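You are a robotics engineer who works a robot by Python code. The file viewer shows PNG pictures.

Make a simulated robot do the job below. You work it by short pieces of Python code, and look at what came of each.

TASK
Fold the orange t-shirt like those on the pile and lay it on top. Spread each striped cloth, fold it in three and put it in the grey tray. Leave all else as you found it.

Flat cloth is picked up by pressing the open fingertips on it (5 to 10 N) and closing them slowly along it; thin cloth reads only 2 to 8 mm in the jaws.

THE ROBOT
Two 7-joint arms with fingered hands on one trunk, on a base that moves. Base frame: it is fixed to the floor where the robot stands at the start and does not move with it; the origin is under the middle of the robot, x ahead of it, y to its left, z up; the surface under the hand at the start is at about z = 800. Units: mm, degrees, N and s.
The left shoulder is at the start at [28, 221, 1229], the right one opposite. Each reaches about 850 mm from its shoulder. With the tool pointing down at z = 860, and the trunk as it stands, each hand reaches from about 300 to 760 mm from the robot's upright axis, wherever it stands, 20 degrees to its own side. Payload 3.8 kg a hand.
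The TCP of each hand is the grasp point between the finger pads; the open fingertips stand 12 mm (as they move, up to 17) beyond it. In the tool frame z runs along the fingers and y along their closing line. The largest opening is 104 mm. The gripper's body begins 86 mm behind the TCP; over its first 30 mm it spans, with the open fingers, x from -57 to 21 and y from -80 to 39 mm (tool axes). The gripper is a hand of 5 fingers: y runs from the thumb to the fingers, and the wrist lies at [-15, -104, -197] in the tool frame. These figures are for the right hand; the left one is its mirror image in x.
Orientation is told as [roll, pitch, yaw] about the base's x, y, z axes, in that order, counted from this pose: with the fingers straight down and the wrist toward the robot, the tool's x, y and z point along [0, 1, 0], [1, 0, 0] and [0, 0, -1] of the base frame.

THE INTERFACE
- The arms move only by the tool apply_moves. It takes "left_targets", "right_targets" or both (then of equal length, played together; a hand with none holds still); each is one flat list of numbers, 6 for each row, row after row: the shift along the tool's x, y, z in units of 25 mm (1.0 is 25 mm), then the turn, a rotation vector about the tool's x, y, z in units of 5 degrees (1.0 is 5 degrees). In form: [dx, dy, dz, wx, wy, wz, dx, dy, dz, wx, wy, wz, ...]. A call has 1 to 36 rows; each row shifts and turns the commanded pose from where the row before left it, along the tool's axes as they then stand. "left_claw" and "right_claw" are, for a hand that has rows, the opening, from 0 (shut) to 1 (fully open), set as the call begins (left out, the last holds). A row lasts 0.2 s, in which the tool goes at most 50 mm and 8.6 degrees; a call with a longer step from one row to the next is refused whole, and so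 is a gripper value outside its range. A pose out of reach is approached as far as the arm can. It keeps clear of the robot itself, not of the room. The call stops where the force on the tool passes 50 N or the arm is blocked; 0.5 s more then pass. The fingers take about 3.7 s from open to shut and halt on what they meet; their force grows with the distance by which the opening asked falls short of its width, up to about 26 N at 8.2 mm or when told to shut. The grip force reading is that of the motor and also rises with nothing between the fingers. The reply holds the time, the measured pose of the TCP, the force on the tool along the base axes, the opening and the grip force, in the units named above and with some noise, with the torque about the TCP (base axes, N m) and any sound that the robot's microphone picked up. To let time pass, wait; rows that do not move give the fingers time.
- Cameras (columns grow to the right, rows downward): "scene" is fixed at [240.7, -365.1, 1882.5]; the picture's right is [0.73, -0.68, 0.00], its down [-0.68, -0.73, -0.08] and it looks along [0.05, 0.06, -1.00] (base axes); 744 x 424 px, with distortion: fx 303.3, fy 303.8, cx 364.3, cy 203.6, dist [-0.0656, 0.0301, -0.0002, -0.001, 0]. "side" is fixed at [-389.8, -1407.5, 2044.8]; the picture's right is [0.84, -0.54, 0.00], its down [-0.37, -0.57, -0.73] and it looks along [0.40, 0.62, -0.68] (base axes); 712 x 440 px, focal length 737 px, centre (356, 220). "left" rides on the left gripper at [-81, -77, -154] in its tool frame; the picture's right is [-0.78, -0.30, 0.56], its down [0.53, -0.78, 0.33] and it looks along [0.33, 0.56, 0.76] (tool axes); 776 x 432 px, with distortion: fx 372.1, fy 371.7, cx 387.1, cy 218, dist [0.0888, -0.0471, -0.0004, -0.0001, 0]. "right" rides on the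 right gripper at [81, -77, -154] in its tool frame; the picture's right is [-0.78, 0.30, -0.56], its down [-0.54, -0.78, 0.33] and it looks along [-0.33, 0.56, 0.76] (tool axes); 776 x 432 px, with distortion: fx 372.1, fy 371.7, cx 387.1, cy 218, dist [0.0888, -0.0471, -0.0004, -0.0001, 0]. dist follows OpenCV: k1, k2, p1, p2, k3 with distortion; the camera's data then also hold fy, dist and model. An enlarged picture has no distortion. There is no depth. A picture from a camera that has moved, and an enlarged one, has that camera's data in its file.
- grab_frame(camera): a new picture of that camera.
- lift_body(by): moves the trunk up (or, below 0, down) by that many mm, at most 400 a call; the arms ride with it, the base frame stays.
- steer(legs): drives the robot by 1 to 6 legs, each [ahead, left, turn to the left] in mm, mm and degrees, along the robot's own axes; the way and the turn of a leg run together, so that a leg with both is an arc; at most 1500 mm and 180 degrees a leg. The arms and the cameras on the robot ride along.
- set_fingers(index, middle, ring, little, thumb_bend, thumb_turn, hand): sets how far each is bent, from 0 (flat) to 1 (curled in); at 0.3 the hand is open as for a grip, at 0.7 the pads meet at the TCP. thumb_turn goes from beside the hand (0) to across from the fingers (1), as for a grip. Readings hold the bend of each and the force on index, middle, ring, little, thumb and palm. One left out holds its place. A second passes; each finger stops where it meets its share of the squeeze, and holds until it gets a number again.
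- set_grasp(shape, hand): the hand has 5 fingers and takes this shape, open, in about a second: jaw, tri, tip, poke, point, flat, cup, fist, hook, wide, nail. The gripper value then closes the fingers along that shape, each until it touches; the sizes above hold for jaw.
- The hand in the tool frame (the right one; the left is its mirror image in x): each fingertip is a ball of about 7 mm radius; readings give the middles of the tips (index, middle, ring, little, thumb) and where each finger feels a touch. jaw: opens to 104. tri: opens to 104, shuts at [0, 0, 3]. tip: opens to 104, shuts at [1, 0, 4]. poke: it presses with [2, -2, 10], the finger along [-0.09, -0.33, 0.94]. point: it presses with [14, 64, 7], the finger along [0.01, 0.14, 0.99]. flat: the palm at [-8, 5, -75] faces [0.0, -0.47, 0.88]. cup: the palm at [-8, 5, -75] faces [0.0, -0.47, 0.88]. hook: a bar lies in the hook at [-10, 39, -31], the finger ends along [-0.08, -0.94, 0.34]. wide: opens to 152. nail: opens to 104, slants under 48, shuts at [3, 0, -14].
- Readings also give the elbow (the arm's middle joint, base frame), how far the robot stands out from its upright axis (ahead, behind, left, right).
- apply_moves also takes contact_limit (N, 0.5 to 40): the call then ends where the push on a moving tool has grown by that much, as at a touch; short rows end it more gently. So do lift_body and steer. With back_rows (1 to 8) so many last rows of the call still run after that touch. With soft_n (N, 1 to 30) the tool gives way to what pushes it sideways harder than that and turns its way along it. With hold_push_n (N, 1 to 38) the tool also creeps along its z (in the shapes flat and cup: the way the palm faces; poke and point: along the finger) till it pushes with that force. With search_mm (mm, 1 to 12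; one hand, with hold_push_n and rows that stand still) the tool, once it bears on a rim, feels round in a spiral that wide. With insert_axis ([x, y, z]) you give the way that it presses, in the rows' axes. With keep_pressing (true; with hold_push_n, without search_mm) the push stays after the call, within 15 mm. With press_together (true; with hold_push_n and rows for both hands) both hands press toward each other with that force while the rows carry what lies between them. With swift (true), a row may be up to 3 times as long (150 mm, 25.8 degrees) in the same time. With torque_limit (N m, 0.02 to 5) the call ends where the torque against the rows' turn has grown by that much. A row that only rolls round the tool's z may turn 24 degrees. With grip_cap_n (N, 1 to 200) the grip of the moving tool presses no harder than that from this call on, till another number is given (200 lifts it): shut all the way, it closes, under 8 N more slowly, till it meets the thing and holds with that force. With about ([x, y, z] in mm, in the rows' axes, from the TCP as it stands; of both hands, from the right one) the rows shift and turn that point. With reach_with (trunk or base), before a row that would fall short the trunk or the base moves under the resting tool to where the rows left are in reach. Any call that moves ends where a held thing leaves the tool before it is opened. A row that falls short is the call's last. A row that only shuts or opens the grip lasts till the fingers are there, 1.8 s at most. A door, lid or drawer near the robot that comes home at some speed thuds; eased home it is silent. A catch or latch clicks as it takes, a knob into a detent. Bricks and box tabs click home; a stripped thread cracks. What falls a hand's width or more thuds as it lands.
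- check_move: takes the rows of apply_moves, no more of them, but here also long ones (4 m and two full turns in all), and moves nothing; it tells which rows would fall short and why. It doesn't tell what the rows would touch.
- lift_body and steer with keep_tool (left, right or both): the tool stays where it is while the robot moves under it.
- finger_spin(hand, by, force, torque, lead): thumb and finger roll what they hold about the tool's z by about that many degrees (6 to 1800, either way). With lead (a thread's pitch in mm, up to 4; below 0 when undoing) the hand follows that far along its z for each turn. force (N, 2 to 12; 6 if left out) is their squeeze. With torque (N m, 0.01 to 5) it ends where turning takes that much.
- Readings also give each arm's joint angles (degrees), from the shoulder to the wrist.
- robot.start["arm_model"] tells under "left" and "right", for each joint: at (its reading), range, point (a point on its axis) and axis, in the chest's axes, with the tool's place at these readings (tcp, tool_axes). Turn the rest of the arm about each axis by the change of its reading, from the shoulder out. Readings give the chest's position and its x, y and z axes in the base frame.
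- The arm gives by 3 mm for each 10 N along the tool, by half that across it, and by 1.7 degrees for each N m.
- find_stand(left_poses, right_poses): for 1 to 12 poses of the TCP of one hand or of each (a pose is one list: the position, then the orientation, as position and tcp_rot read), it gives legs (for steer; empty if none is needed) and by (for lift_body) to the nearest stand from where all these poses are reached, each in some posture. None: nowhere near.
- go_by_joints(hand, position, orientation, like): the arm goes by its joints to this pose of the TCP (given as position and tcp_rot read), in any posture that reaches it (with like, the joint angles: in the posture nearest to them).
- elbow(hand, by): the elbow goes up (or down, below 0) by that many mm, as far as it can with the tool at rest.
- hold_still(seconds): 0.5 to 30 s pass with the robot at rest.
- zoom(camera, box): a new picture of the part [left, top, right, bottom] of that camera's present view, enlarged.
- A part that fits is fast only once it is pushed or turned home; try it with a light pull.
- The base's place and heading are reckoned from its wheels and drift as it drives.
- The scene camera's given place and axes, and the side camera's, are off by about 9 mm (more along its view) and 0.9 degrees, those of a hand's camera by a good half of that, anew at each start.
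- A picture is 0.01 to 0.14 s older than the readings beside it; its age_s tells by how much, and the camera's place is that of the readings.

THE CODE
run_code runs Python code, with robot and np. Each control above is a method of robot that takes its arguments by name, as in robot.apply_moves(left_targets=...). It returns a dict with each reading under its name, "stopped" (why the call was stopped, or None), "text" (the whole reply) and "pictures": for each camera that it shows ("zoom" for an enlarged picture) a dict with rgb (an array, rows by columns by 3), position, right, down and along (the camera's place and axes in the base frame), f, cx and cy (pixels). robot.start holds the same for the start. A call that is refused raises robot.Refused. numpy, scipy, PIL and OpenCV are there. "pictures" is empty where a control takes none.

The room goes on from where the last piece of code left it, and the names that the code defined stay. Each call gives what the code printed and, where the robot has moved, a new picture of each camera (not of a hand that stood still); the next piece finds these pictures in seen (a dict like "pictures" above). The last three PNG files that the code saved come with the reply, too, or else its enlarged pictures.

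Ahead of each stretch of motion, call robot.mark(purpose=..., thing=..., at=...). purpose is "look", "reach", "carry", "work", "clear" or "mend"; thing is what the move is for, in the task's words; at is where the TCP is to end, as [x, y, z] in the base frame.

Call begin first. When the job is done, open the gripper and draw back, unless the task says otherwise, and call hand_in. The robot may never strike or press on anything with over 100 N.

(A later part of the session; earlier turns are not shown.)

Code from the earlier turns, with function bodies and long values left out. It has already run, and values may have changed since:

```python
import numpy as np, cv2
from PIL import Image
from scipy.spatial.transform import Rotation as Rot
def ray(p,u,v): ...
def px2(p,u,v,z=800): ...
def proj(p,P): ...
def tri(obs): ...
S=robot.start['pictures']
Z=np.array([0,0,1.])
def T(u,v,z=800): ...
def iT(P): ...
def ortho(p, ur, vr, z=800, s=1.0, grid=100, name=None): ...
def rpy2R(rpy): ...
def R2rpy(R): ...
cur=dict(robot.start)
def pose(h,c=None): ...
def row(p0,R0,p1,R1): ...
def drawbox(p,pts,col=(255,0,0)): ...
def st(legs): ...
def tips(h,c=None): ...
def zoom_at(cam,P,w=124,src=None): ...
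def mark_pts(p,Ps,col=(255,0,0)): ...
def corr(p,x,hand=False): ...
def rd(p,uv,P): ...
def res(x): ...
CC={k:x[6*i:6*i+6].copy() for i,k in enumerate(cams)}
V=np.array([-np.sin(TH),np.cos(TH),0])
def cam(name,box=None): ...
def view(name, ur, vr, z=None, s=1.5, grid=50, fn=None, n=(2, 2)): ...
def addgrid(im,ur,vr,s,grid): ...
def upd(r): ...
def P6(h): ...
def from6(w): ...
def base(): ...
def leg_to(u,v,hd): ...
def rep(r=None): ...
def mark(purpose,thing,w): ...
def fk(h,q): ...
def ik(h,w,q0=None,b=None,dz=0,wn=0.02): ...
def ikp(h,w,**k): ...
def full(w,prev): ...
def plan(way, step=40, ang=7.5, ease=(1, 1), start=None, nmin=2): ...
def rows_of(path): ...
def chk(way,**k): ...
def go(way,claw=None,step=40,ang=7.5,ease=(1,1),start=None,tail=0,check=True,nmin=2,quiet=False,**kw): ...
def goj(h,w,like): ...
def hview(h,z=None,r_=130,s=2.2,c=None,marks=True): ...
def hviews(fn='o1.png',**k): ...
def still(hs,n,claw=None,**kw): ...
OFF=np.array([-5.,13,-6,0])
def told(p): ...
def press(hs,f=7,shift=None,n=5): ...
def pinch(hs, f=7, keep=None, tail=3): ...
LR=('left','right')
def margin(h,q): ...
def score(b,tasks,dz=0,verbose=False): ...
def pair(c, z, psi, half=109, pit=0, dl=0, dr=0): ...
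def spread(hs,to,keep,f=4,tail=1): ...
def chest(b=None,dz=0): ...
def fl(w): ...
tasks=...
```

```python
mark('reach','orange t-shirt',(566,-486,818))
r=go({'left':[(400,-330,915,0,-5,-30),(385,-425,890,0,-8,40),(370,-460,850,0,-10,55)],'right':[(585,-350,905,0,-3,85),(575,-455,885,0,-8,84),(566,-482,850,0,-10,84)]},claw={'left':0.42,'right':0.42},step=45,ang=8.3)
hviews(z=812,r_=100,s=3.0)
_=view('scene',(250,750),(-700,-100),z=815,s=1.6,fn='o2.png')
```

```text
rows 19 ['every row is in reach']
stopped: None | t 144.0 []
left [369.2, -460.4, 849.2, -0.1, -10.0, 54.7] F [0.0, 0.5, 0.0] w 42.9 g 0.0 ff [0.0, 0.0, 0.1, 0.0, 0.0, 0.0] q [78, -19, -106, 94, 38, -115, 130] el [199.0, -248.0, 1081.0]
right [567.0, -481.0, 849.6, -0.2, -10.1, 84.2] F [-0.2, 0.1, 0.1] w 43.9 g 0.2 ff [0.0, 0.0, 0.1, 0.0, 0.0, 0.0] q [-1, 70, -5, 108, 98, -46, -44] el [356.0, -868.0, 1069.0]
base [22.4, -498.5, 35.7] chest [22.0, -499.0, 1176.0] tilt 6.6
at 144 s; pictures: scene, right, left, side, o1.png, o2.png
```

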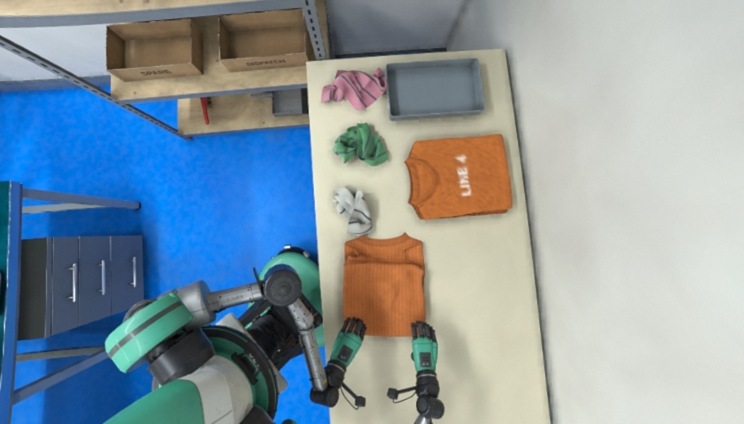

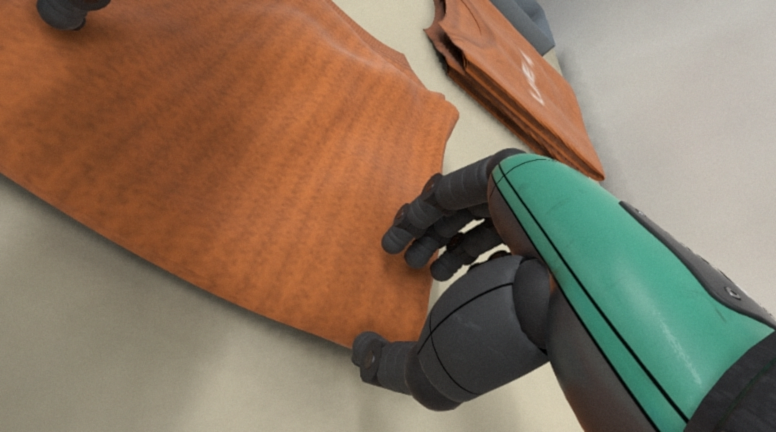

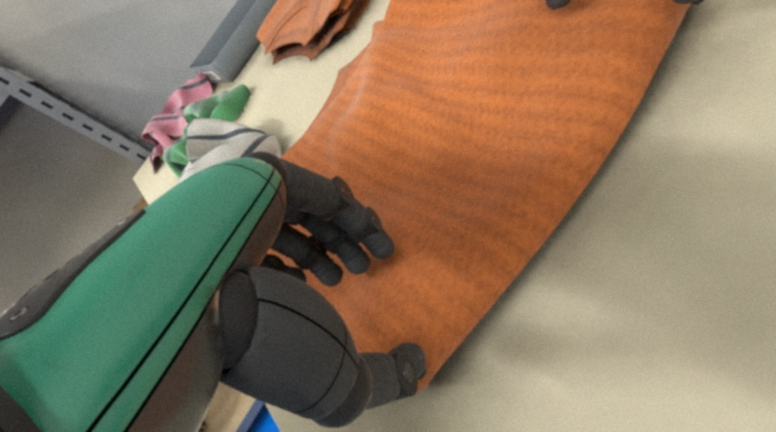

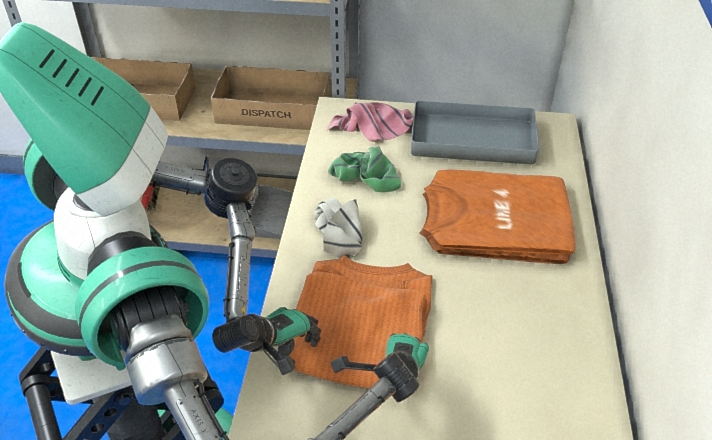

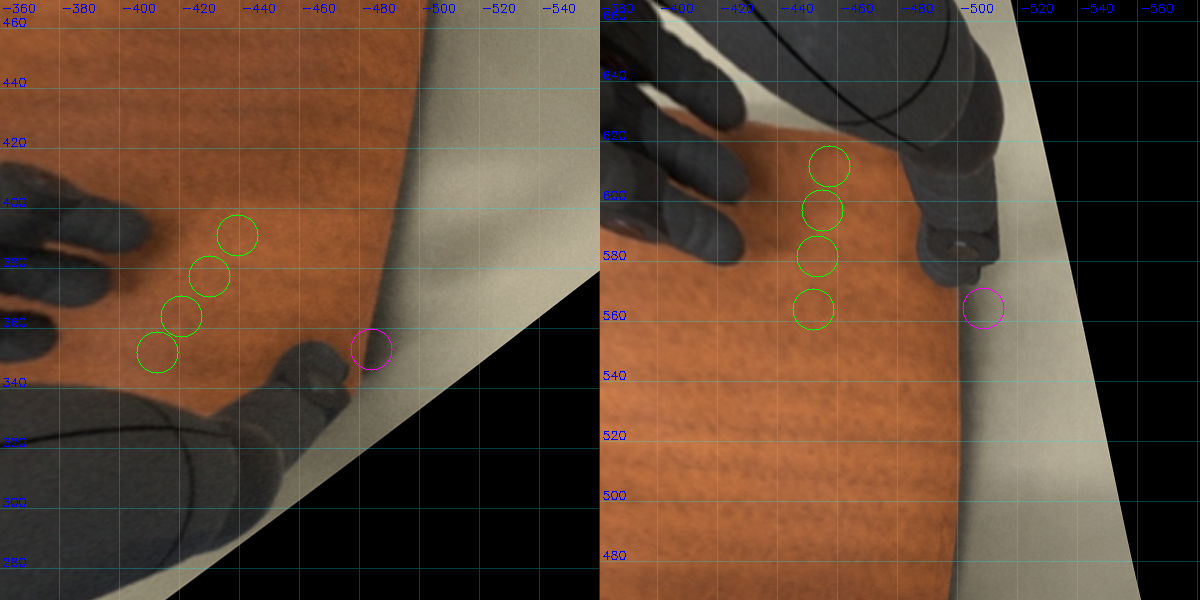

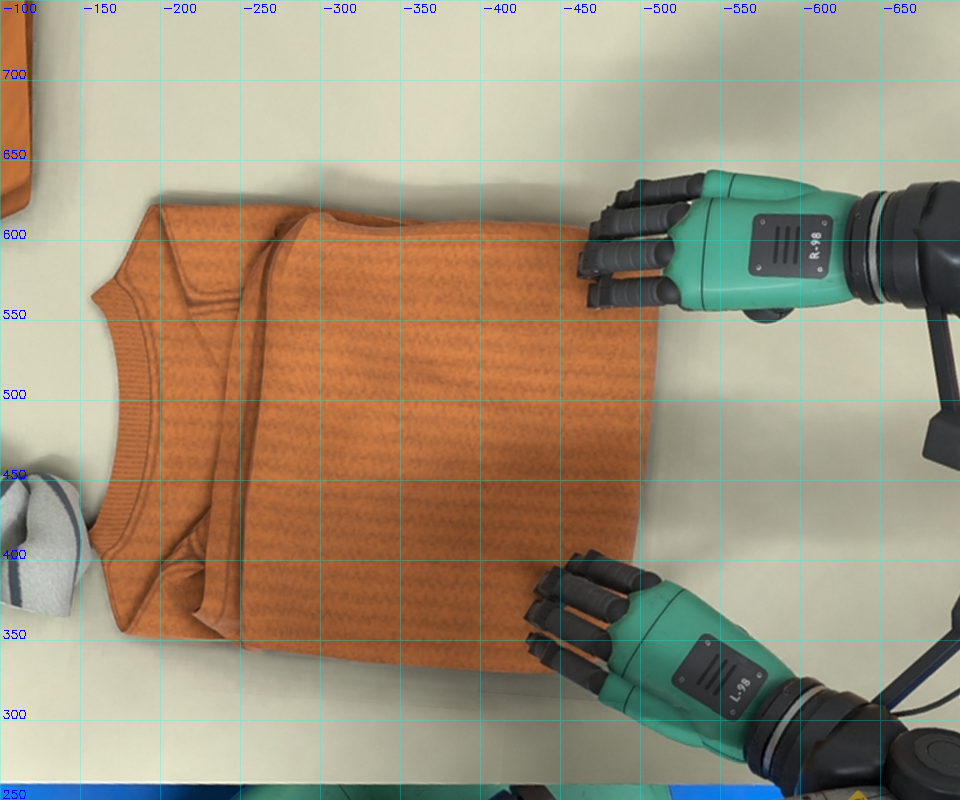

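```python
r=go({'left':[(371,-466,816,0,-10,55)],'right':[(566,-484,816,0,-10,84)]},step=18,quiet=True)
if r:
    r=press(LR,f=7);rep(r)
    r=pinch(LR,f=7,keep={'left':'fingers','right':'fingers'});rep(r)
a=cam('left',[270,150,520,400]);b=cam('right',[260,150,510,400])
Image.fromarray(np.vstack([a['rgb'],b['rgb']])).save('o1.png')
Image.fromarray(cam('side',[270,290,450,420])['rgb']).save('o3.png')
```

```text
rows 4 ['every row is in reach']
stopped: None | t 146.9 []
left [371.0, -465.6, 816.7, -0.3, -10.0, 54.8] F [-0.2, -0.1, 5.9] w 43.9 g 0.2 ff [0.1, 0.0, 0.0, 0.0, 4.7, 0.1] q [70, -19, -107, 90, 29, -114, 127] el [186.0, -257.0, 1045.0]
right [565.7, -483.8, 817.6, 0.3, -9.9, 83.7] F [-0.3, 0.2, 6.3] w 43.2 g 0.0 ff [0.1, 0.0, 0.0, 0.0, 4.8, 0.0] q [0, 67, -8, 105, 96, -45, -46] el [351.0, -863.0, 1051.0]
base [22.5, -498.6, 35.7] chest [20.0, -499.0, 1176.0] tilt 6.5
stopped: None | t 149.6 []
left [383.7, -447.4, 817.4, 0.0, -10.3, 55.3] F [0.1, -0.5, 7.1] w 0.0 g 25.8 ff [0.0, 0.0, 0.0, 0.1, 0.0, 0.0] q [71, -17, -106, 89, 29, -113, 126] el [186.0, -246.0, 1048.0]
right [568.7, -462.0, 818.9, 0.1, -10.2, 83.6] F [1.3, -0.2, 7.6] w 0.0 g 26.1 ff [0.0, 0.1, 0.1, 0.1, 0.0, 0.0] q [6, 64, -13, 104, 92, -46, -43] el [357.0, -849.0, 1037.0]
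base [22.5, -498.5, 35.7] chest [20.0, -499.0, 1176.0] tilt 6.5
at 150 s; pictures: scene, right, left, side, o1.png, o3.png
```

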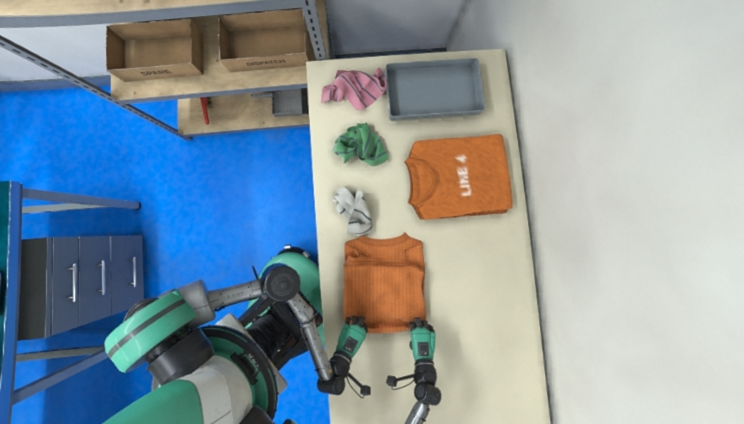

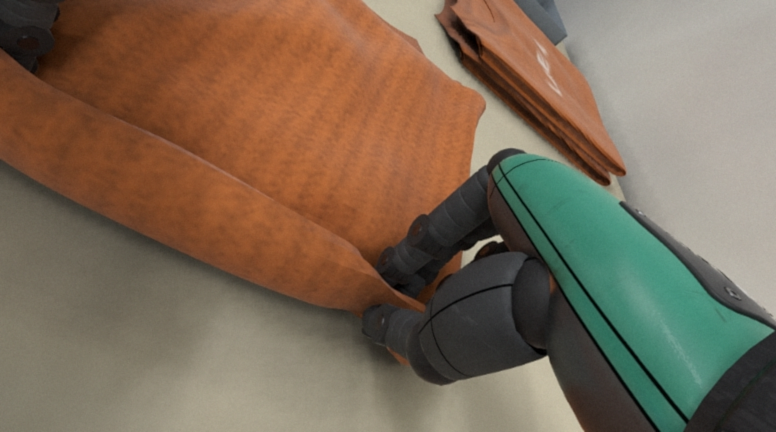

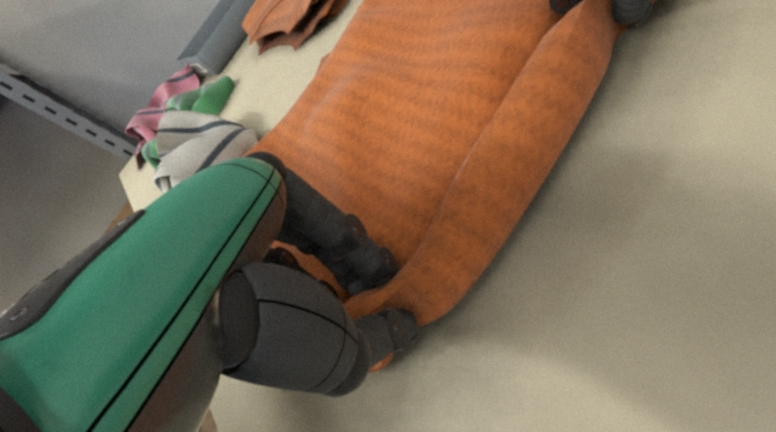

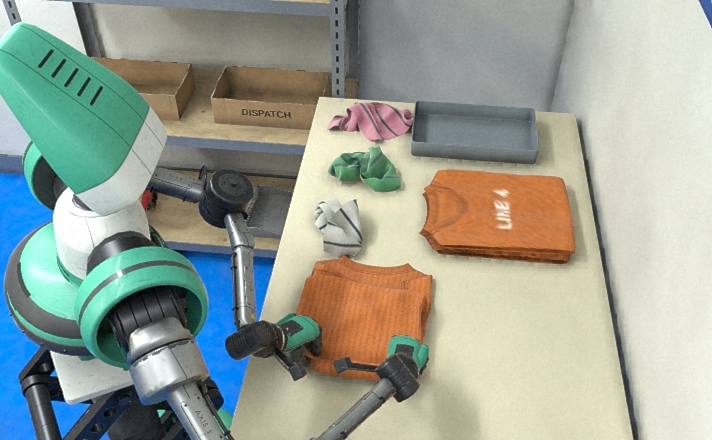

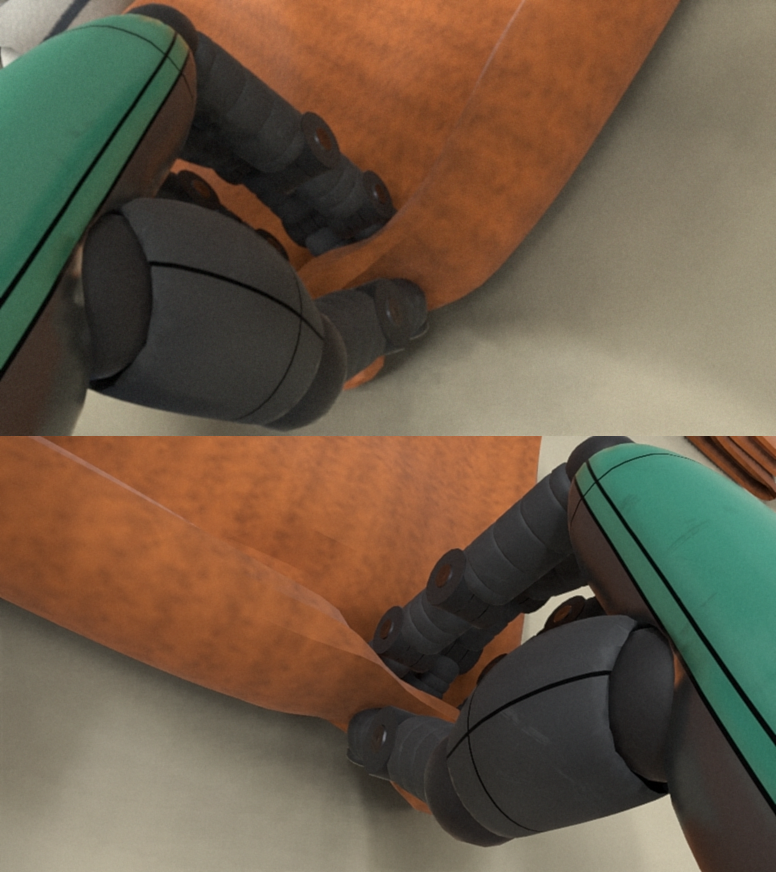

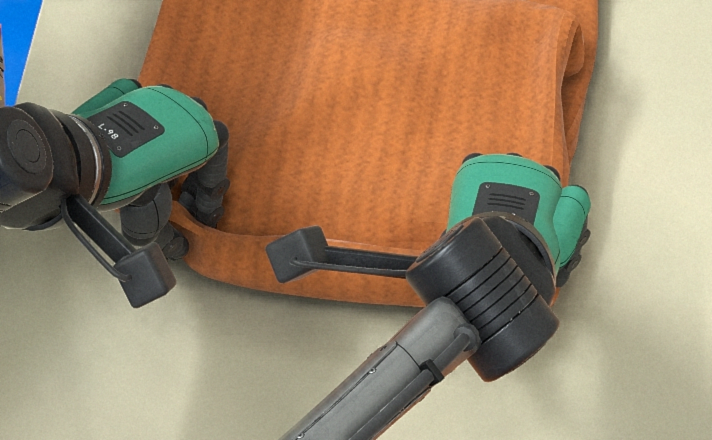

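```python
def pairs(seq,half,dl=0,dr=0):
    Ls,Rs=[],[]
    for s in seq:
        a,b=pair(s[0],s[1],s[2],half=half,pit=s[3],dl=s[4] if len(s)>4 else dl,dr=dr);Ls.append(a);Rs.append(b)
    return {'left':Ls,'right':Rs}
mark('carry','orange t-shirt',(835,-60,862))
w=pairs([((482,-425),930,85,-15,-38),((500,-365),1050,84,-25,-45),((515,-310),1160,78,-36,-45)],half=94)
r=go(w,step=30,ang=6)
Image.fromarray(cam('side',[230,150,520,420])['rgb']).save('o3.png')
```

```text
rows 15 ['every row is in reach']
stopped: None | t 153.4 []
left [425.0, -289.4, 1157.0, -0.1, -36.0, 32.9] F [-1.1, 0.8, -0.5] w 0.0 g 25.9 ff [0.0, 0.0, 0.0, 0.1, 0.0, 0.0] q [122, 18, -93, 124, 42, -97, 102] el [98.0, -94.0, 1295.0]
right [606.8, -328.0, 1155.2, 0.2, -35.9, 78.1] F [-0.1, 0.2, -0.2] w 0.0 g 25.8 ff [0.0, 0.0, 0.0, 0.1, 0.0, 0.0] q [51, 53, -16, 105, 86, -57, -14] el [436.0, -753.0, 1062.0]
base [22.5, -498.6, 35.7] chest [22.0, -498.0, 1176.0] tilt 6.6
at 153 s; pictures: scene, right, left, side, o3.png
```

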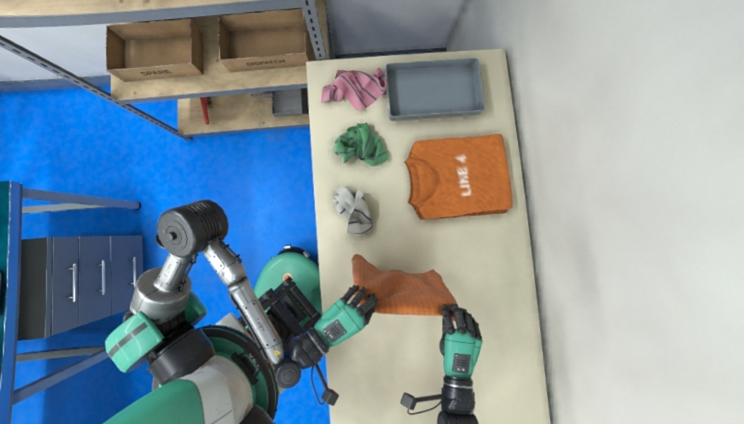

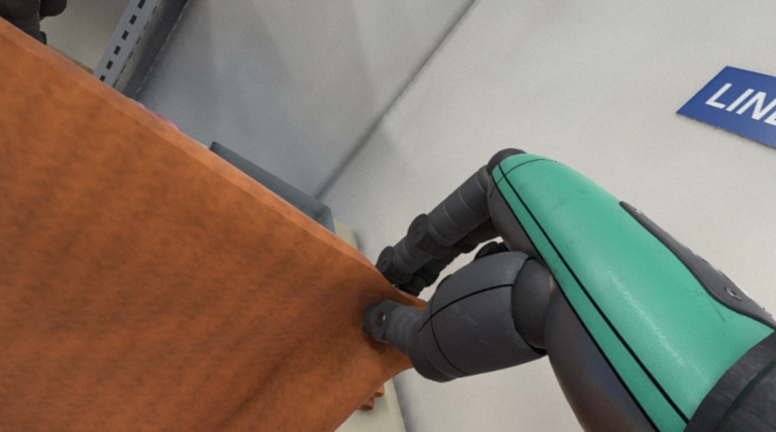

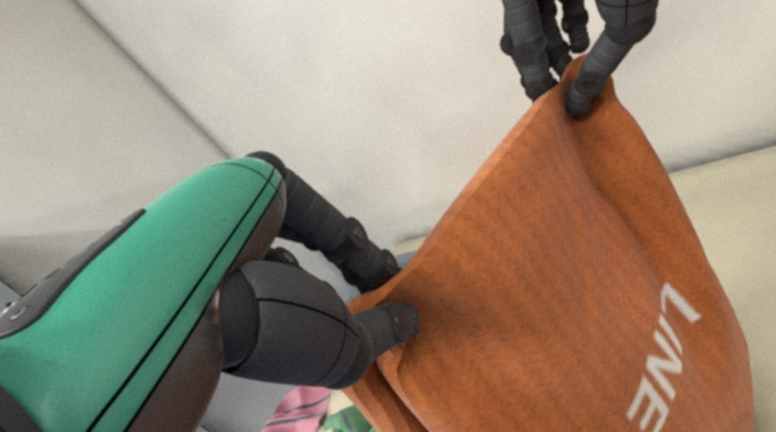

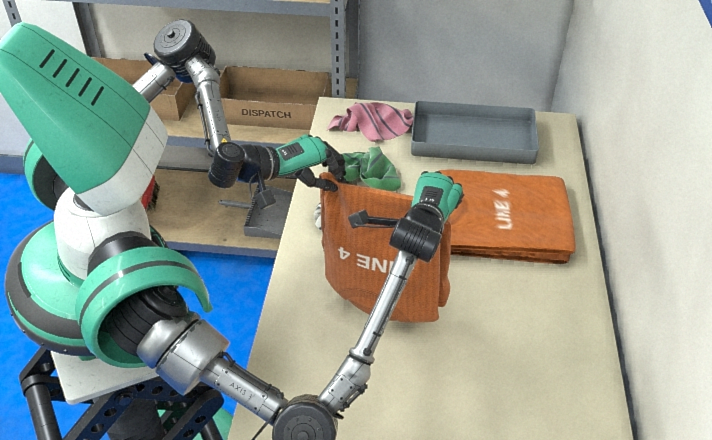

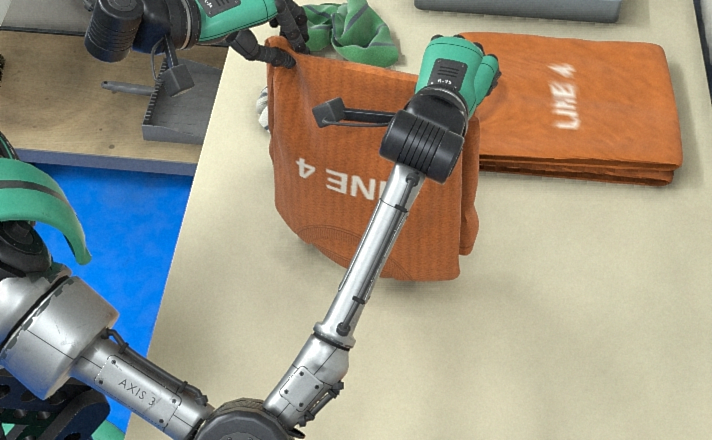

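```python
w=pairs([((520,-280),1225,68,-45,-38),((500,-190),1250,36,-50,-22)],half=94)
r=go(w,step=28,ang=5)
Image.fromarray(cam('side',[230,60,520,380])['rgb']).save('o3.png')
Image.fromarray(cam('scene',[290,170,520,340])['rgb']).save('o2.png')
print(cur['stands out'])
```

```text
rows 12 ['every row is in reach']
stopped: None | t 157.3 []
left [444.7, -114.0, 1249.7, -0.4, -50.0, 14.2] F [-1.2, 0.7, -0.2] w 0.0 g 26.1 ff [0.0, 0.1, 0.0, 0.0, 0.0, 0.0] q [121, 55, -94, 121, 31, -45, 78] el [-65.0, -13.0, 1249.0]
right [555.2, -265.7, 1249.7, -0.3, -49.9, 36.1] F [0.0, 0.5, -0.7] w 0.0 g 26.2 ff [0.0, 0.0, 0.0, 0.0, 0.1, 0.1] q [68, 33, -36, 124, 8, -84, 45] el [457.0, -635.0, 1072.0]
base [22.5, -498.6, 35.7] chest [21.0, -498.0, 1178.0] tilt 6.5
[590.0, 340.0, 510.0, 440.0]
at 158 s; pictures: scene, right, left, side, o3.png, o2.png
```

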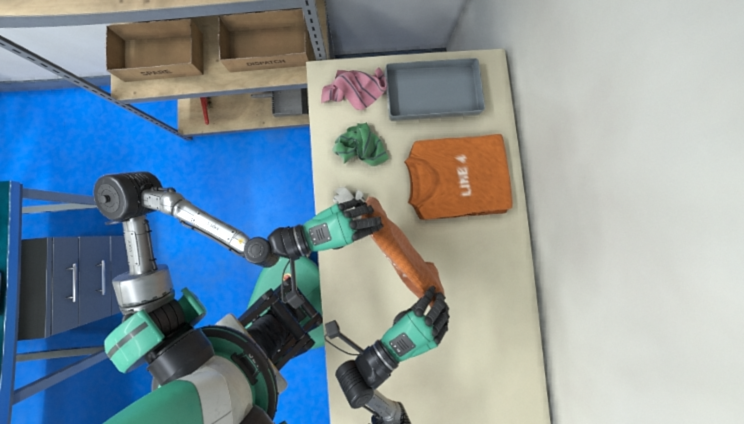

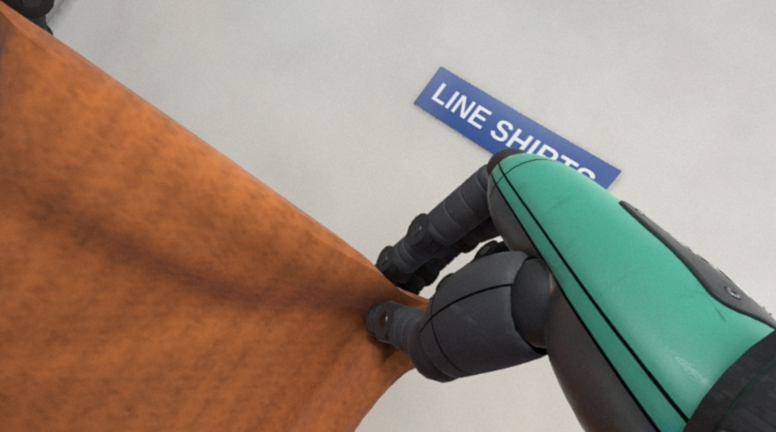

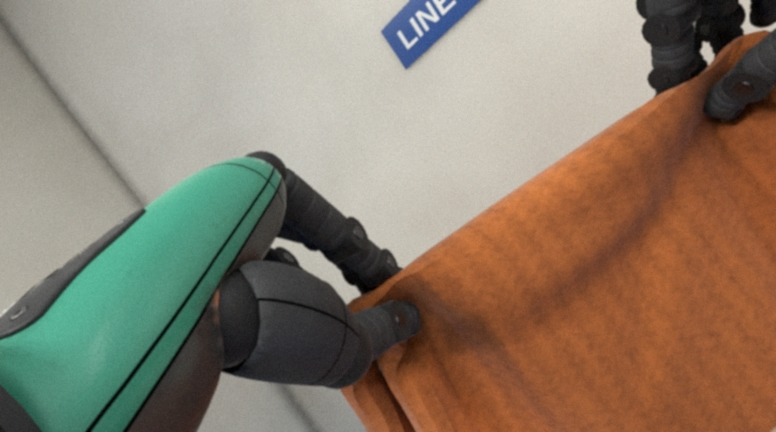

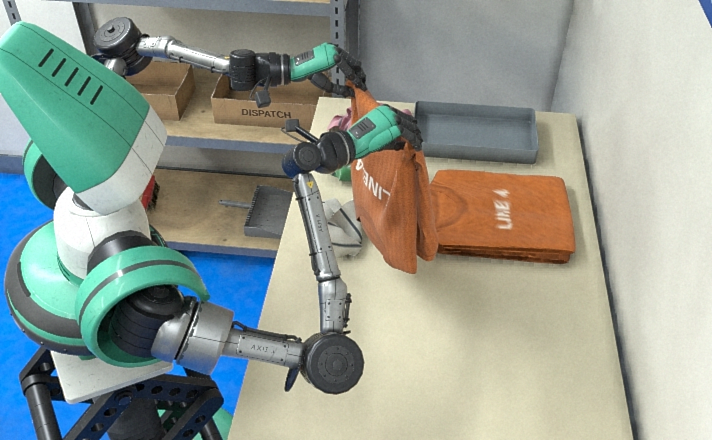

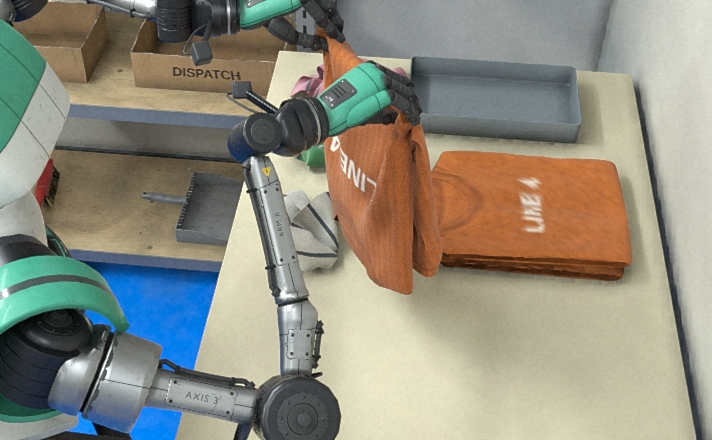

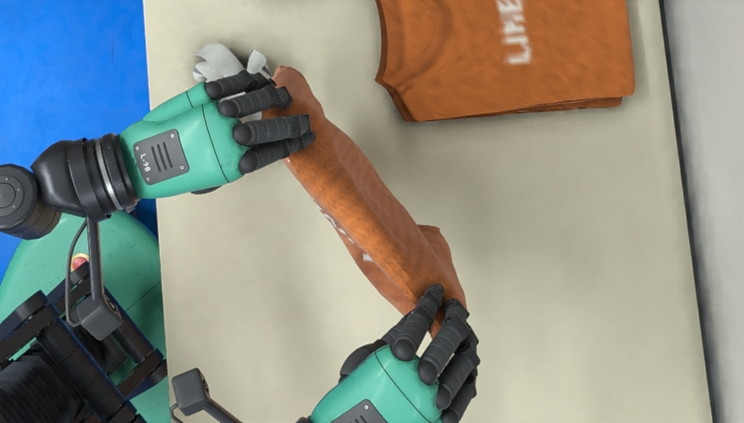

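```python
ps=corr(S['scene'],CC['scene']);pd=corr(S['side'],CC['side']);ps=cam('scene')
print('foot',iT(px2(pd,95,252,z=0)).round(),iT(px2(ps,186,138,z=0)).round())
X,e=tri([(pd,56,131),(ps,112,98)]);print('mid shelf corner',iT(X).round(),e)
for zz in (800,1000,1200,1400): print(zz,iT(px2(pd,338,60,z=zz)).round(),iT(px2(ps,314,20,z=zz)).round())
X,e=tri([(pd,212,95),(ps,221,62)]);print('box',iT(X).round(),e)
tasks=[]
for c_,zz,pit in [((590,36),1245,-50),((600,36),1190,-50),((750,36),1040,-40),((860,36),930,-30),((935,36),862,-25)]:
    a,b=pair(c_,zz,0,half=94,pit=pit,dl=-15);tasks+=[('left',fl(a)),('right',fl(b))]
print(score((130,10,0),tasks,dz=-55,verbose=True))
```

```text
foot [-660.  531.    0.] [-655.  532.    0.]
mid shelf corner [-655.  540.  576.] [3.588665648110898, 3.588665648110868]
800 [285. 721. 800.] [300. 667. 800.]
1000 [ 333.  391. 1000.] [ 321.  517. 1000.]
1200 [ 382.   61. 1200.] [ 343.  367. 1200.]
1400 [ 430. -269. 1400.] [ 365.  217. 1400.]
box [-93. 567. 738.] [6.036505515370387, 6.036505515370536]
left (590.0, 130.0, 1245.0, 0.0, -50.0, -15.0) 0 [70, 31, -16, 140, 32, -95, 35] [418.0, 375.0, 1014.0]
right (590.0, -58.0, 1245.0, 0.0, -50.0, 0.0) 0 [66, -8, -27, 135, -21, -109, 13] [437.0, -155.0, 980.0]
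left (600.0, 130.0, 1190.0, 0.0, -50.0, -15.0) 4 [54, 25, -13, 144, 23, -91, 27] [392.0, 348.0, 947.0]
right (600.0, -58.0, 1190.0, 0.0, -50.0, 0.0) 0 [54, -3, -31, 140, -23, -101, 17] [404.0, -179.0, 926.0]
left (750.0, 130.0, 1040.0, 0.0, -40.0, -15.0) 0 [42, 22, -18, 118, 17, -63, 18] [354.0, 333.0, 900.0]
right (750.0, -58.0, 1040.0, 0.0, -40.0, 0.0) 0 [45, 8, -29, 115, -13, -75, 31] [374.0, -239.0, 895.0]
left (860.0, 130.0, 930.0, 0.0, -30.0, -15.0) 0 [51, 14, -22, 83, 20, -51, 8] [394.0, 292.0, 922.0]
right (860.0, -58.0, 930.0, 0.0, -30.0, 0.0) 0 [53, 4, -28, 81, -9, -58, 32] [403.0, -218.0, 923.0]
left (935.0, 130.0, 862.0, 0.0, -25.0, -15.0) 0 [67, 5, -23, 43, 27, -36, -6] [443.0, 246.0, 981.0]
right (935.0, -58.0, 862.0, 0.0, -25.0, 0.0) 0 [68, -3, -29, 40, -7, -40, 34] [445.0, -179.0, 989.0]
[ 4.  6. -8.  4. 26. 29. 37. 27. 23. 20.]
at 158 s; pictures: none, as the robot has not moved
```

```python
r=upd(robot.elbow(hand='left',by=-160));rep(r);print(cur['stands out'])
l=leg_to(10,15,0);print(l)
r=upd(robot.steer(legs=[l]));rep(r);print(cur['stands out'])
Image.fromarray(cam('side',[330,20,600,290])['rgb']).save('o3.png')
Image.fromarray(cam('scene',[330,90,540,240])['rgb']).save('o2.png')
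```

```text
stopped: None | t 160.0 []
left [445.5, -113.2, 1248.7, 0.1, -49.9, 13.9] F [-0.9, 1.1, -0.6] w 0.0 g 25.9 ff [0.0, 0.1, 0.1, 0.0, 0.1, 0.0] q [72, 40, -40, 120, 29, -62, 43] el [3.0, -24.0, 1095.0]
right [555.1, -265.1, 1249.7, -0.4, -49.9, 36.2] F [-0.1, 0.1, -0.4] w 0.0 g 26.0 ff [0.0, 0.0, 0.1, 0.0, 0.0, 0.0] q [68, 34, -36, 124, 9, -84, 46] el [459.0, -637.0, 1074.0]
base [22.5, -498.6, 35.7] chest [21.0, -498.0, 1177.0] tilt 6.6
[590.0, 340.0, 470.0, 440.0]
[148.13826292643094, 500.6736368284194, -35.74447412867199]
stopped: None | t 163.5 []
left [575.9, 76.3, 1249.2, 0.0, -49.9, -21.3] F [-0.6, 1.4, -0.3] w 0.0 g 26.4 ff [0.1, 0.0, 0.0, 0.0, 0.0, 0.0] q [72, 40, -40, 121, 29, -62, 43] el [266.0, 404.0, 1096.0]
right [578.2, -110.8, 1249.3, -0.4, -49.9, 1.0] F [0.6, 0.6, -0.2] w 0.0 g 26.2 ff [0.1, 0.0, 0.1, 0.0, 0.0, 0.1] q [68, 34, -36, 124, 9, -84, 46] el [285.0, -360.0, 1074.0]
base [3.5, 3.8, 0.7] chest [8.0, 6.0, 1176.0] tilt 6.6
[590.0, 340.0, 470.0, 440.0]
at 164 s; pictures: scene, right, left, side, o3.png, o2.png
```

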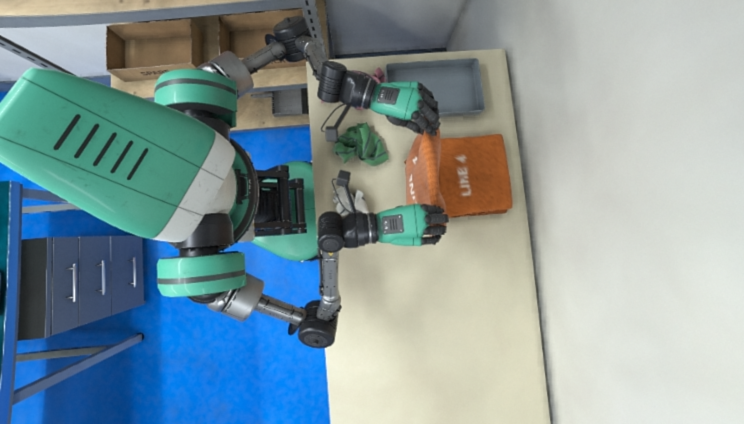

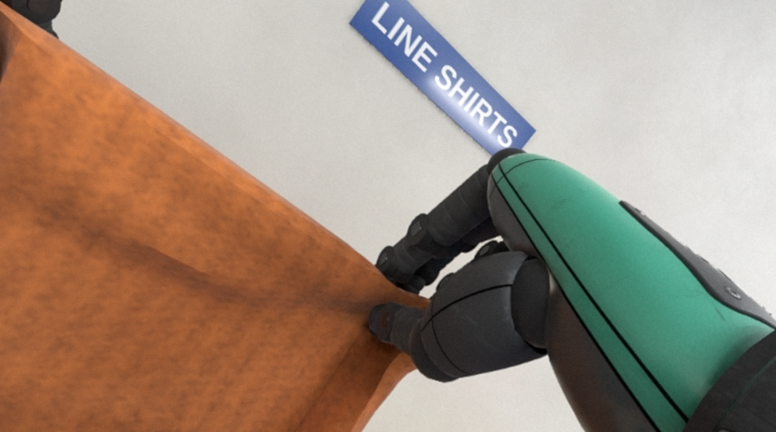

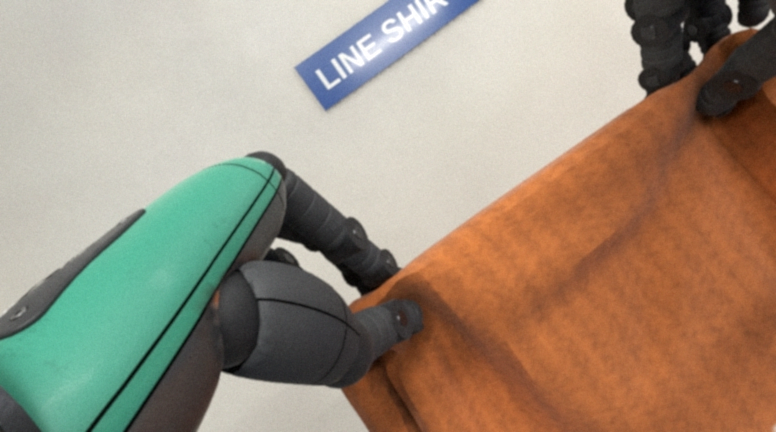

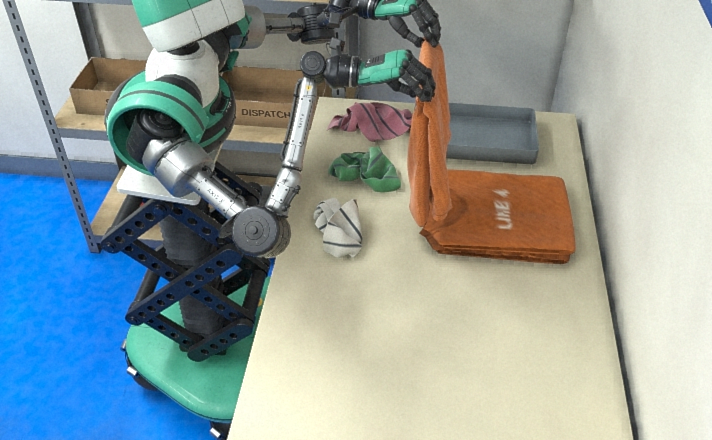

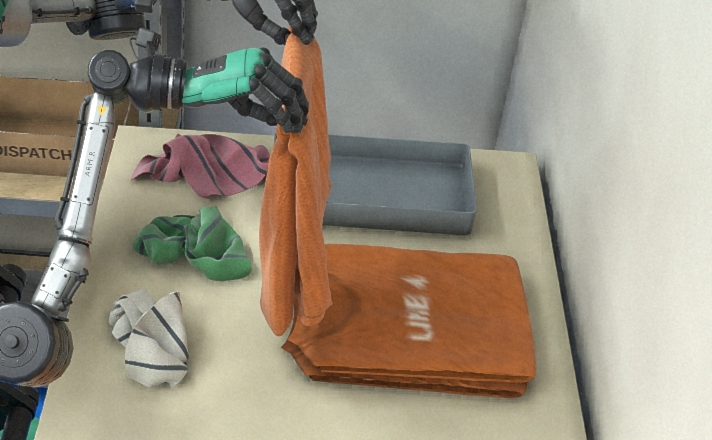

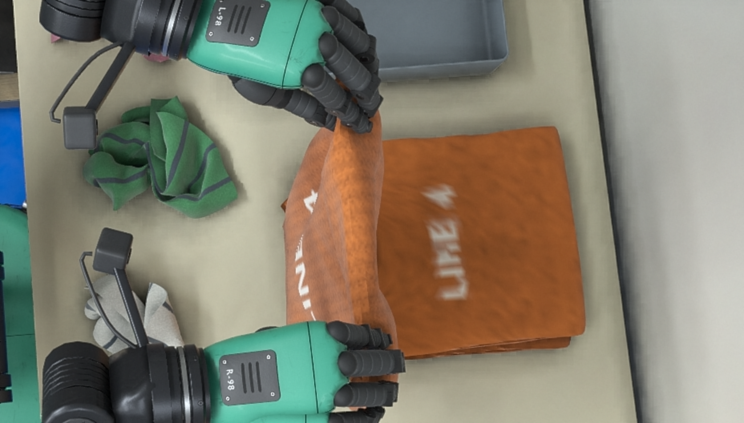

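```python
def showtips(fn='o1.png',hs=LR,w=90,cams_=('scene','side')):
    rows_=[];ZP={}
    for cn in cams_:
        ims=[];b=told(cam(cn))
        for h in hs:
            q=proj(b,pose(h)[0]+[0,0,15]);H,W=b['rgb'].shape[:2];hh=w*H/W
            l=float(np.clip(q[0]-w/2,0,W-w));t=float(np.clip(q[1]-hh/2,0,H-hh))
            p=told(cam(cn,[l,t,l+w,t+hh]));ZP[cn,h]=p;im=p['rgb'].copy()
            for i,P in enumerate(tips(h)):
                qq=proj(p,P);rr=7*p['f']/((P-p['position'])@p['along'])
                if np.all(np.isfinite(qq)): cv2.circle(im,tuple(int(round(x)) for x in qq),int(rr),(255,0,255) if i==4 else (0,255,0),1)
            pad=np.zeros((440,744,3),np.uint8);pad[:im.shape[0],:im.shape[1]]=im;ims.append(pad)
            print(cn,h,proj(p,tips(h)).round().tolist(),'px/mm',round(p['f']/((pose(h)[0]-p['position'])@p['along']),2))
        rows_.append(np.hstack(ims))
    Image.fromarray(np.vstack(rows_)).save(fn);return ZP
ZP=showtips()
zb=cam('side',[385,170,485,260]);Image.fromarray(zb['rgb']).save('o2.png')
```

```text
scene left [[381.0, 263.0], [389.0, 215.0], [383.0, 132.0], [379.0, 56.0], [321.0, 263.0]] px/mm 3.87
scene right [[370.0, 182.0], [390.0, 253.0], [379.0, 327.0], [347.0, 392.0], [317.0, 227.0]] px/mm 4.01
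side left [[373.0, 283.0], [388.0, 265.0], [395.0, 224.0], [393.0, 163.0], [324.0, 313.0]] px/mm 3.74
side right [[375.0, 256.0], [386.0, 303.0], [361.0, 335.0], [312.0, 340.0], [324.0, 316.0]] px/mm 4.09
at 165 s; pictures: o1.png, o2.png
```

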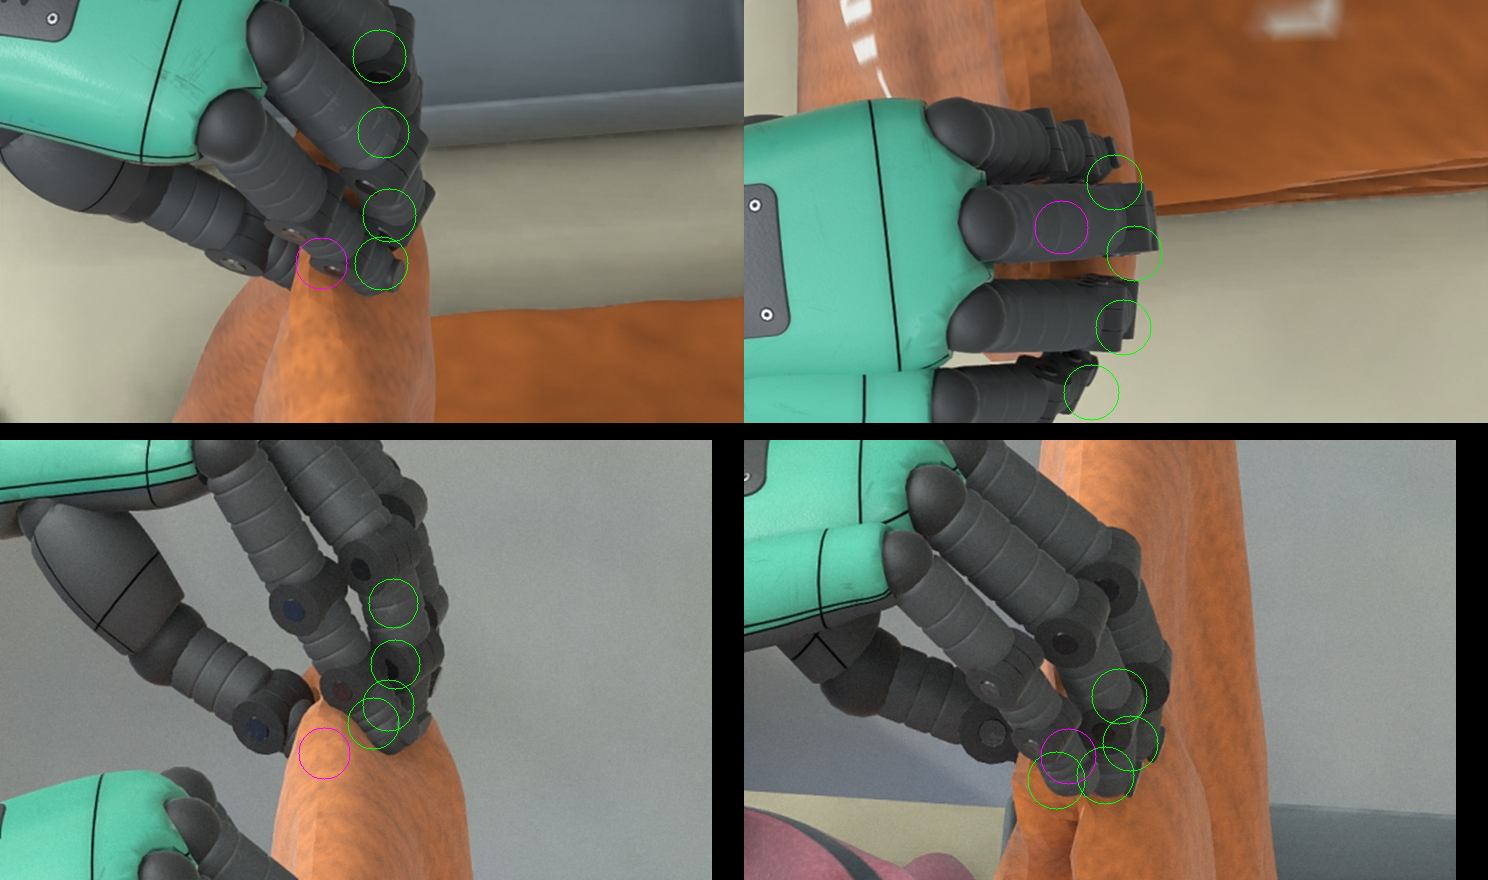

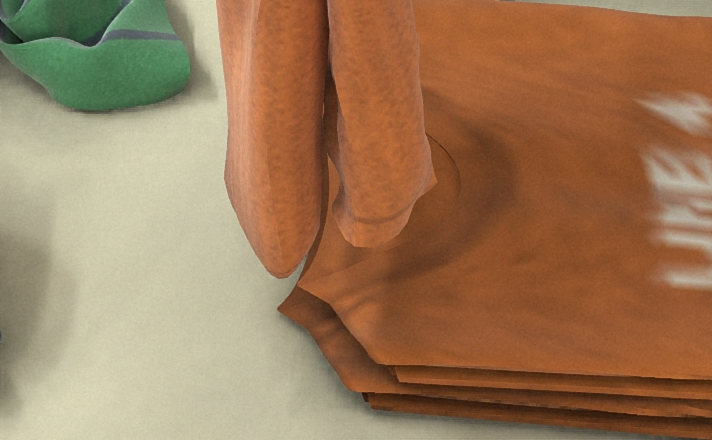

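```python
OFF[:]=[-1,10,-6,0]
def onv(p,uv,v):
    o,d=ray(p,*uv);return iT(o+d*(v-o@V)/(d@V))
for vv in (-150,-135):
    print(vv,[onv(zb,uv,vv).round().tolist() for uv in [(283,277),(360,245),(437,182)]])
print('tip?',[onv(zb,(226,180),vv).round().tolist() for vv in (-80,0,60)])
zs_=cam('scene',[385,120,470,250]);Image.fromarray(zs_['rgb']).save('o2.png')
a=cam('right');b=cam('left')
```

```text
-150 [[588.0, -150.0, 918.0], [621.0, -150.0, 941.0], [652.0, -150.0, 982.0]]
-135 [[588.0, -135.0, 903.0], [622.0, -135.0, 927.0], [653.0, -135.0, 969.0]]
tip? [[558.0, -80.0, 911.0], [556.0, 0.0, 839.0], [555.0, 60.0, 784.0]]
at 165 s; pictures: o2.png
```

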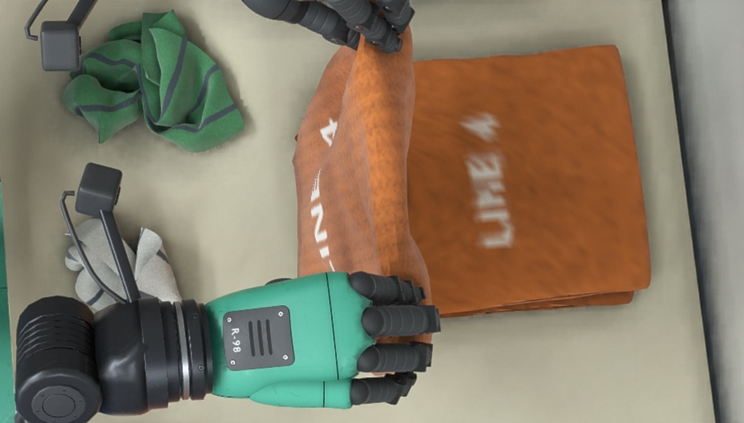

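```python
w=pairs([((570,22),1205,0,-45,-18),((580,24),1168,0,-42,-16),((604,24),1135,0,-40,-15)],half=94)
r=go(w,step=16,ang=4)
Image.fromarray(cam('side',[360,70,600,290])['rgb']).save('o3.png')
Image.fromarray(cam('side',[385,170,485,260])['rgb']).save('o1.png')
Image.fromarray(cam('scene',[340,100,520,240])['rgb']).save('o2.png')
```

```text
rows 11 ['every row is in reach']
stopped: None | t 167.7 []
left [603.8, 117.6, 1135.3, -0.2, -39.9, -14.9] F [-0.8, 1.2, -0.3] w 0.0 g 25.9 ff [0.0, 0.0, 0.0, 0.0, 0.0, 0.0] q [62, 45, -42, 119, 25, -61, 45] el [237.0, 420.0, 1063.0]
right [603.5, -70.6, 1135.5, 0.3, -40.2, -0.3] F [-0.1, 0.4, 0.0] w 0.0 g 26.0 ff [0.1, 0.0, 0.1, 0.0, 0.0, 0.0] q [62, 29, -45, 118, 3, -82, 51] el [281.0, -335.0, 1038.0]
base [3.5, 3.8, 0.7] chest [7.0, 5.0, 1177.0] tilt 6.6
at 168 s; pictures: scene, right, left, side, o3.png, o1.png, o2.png
```

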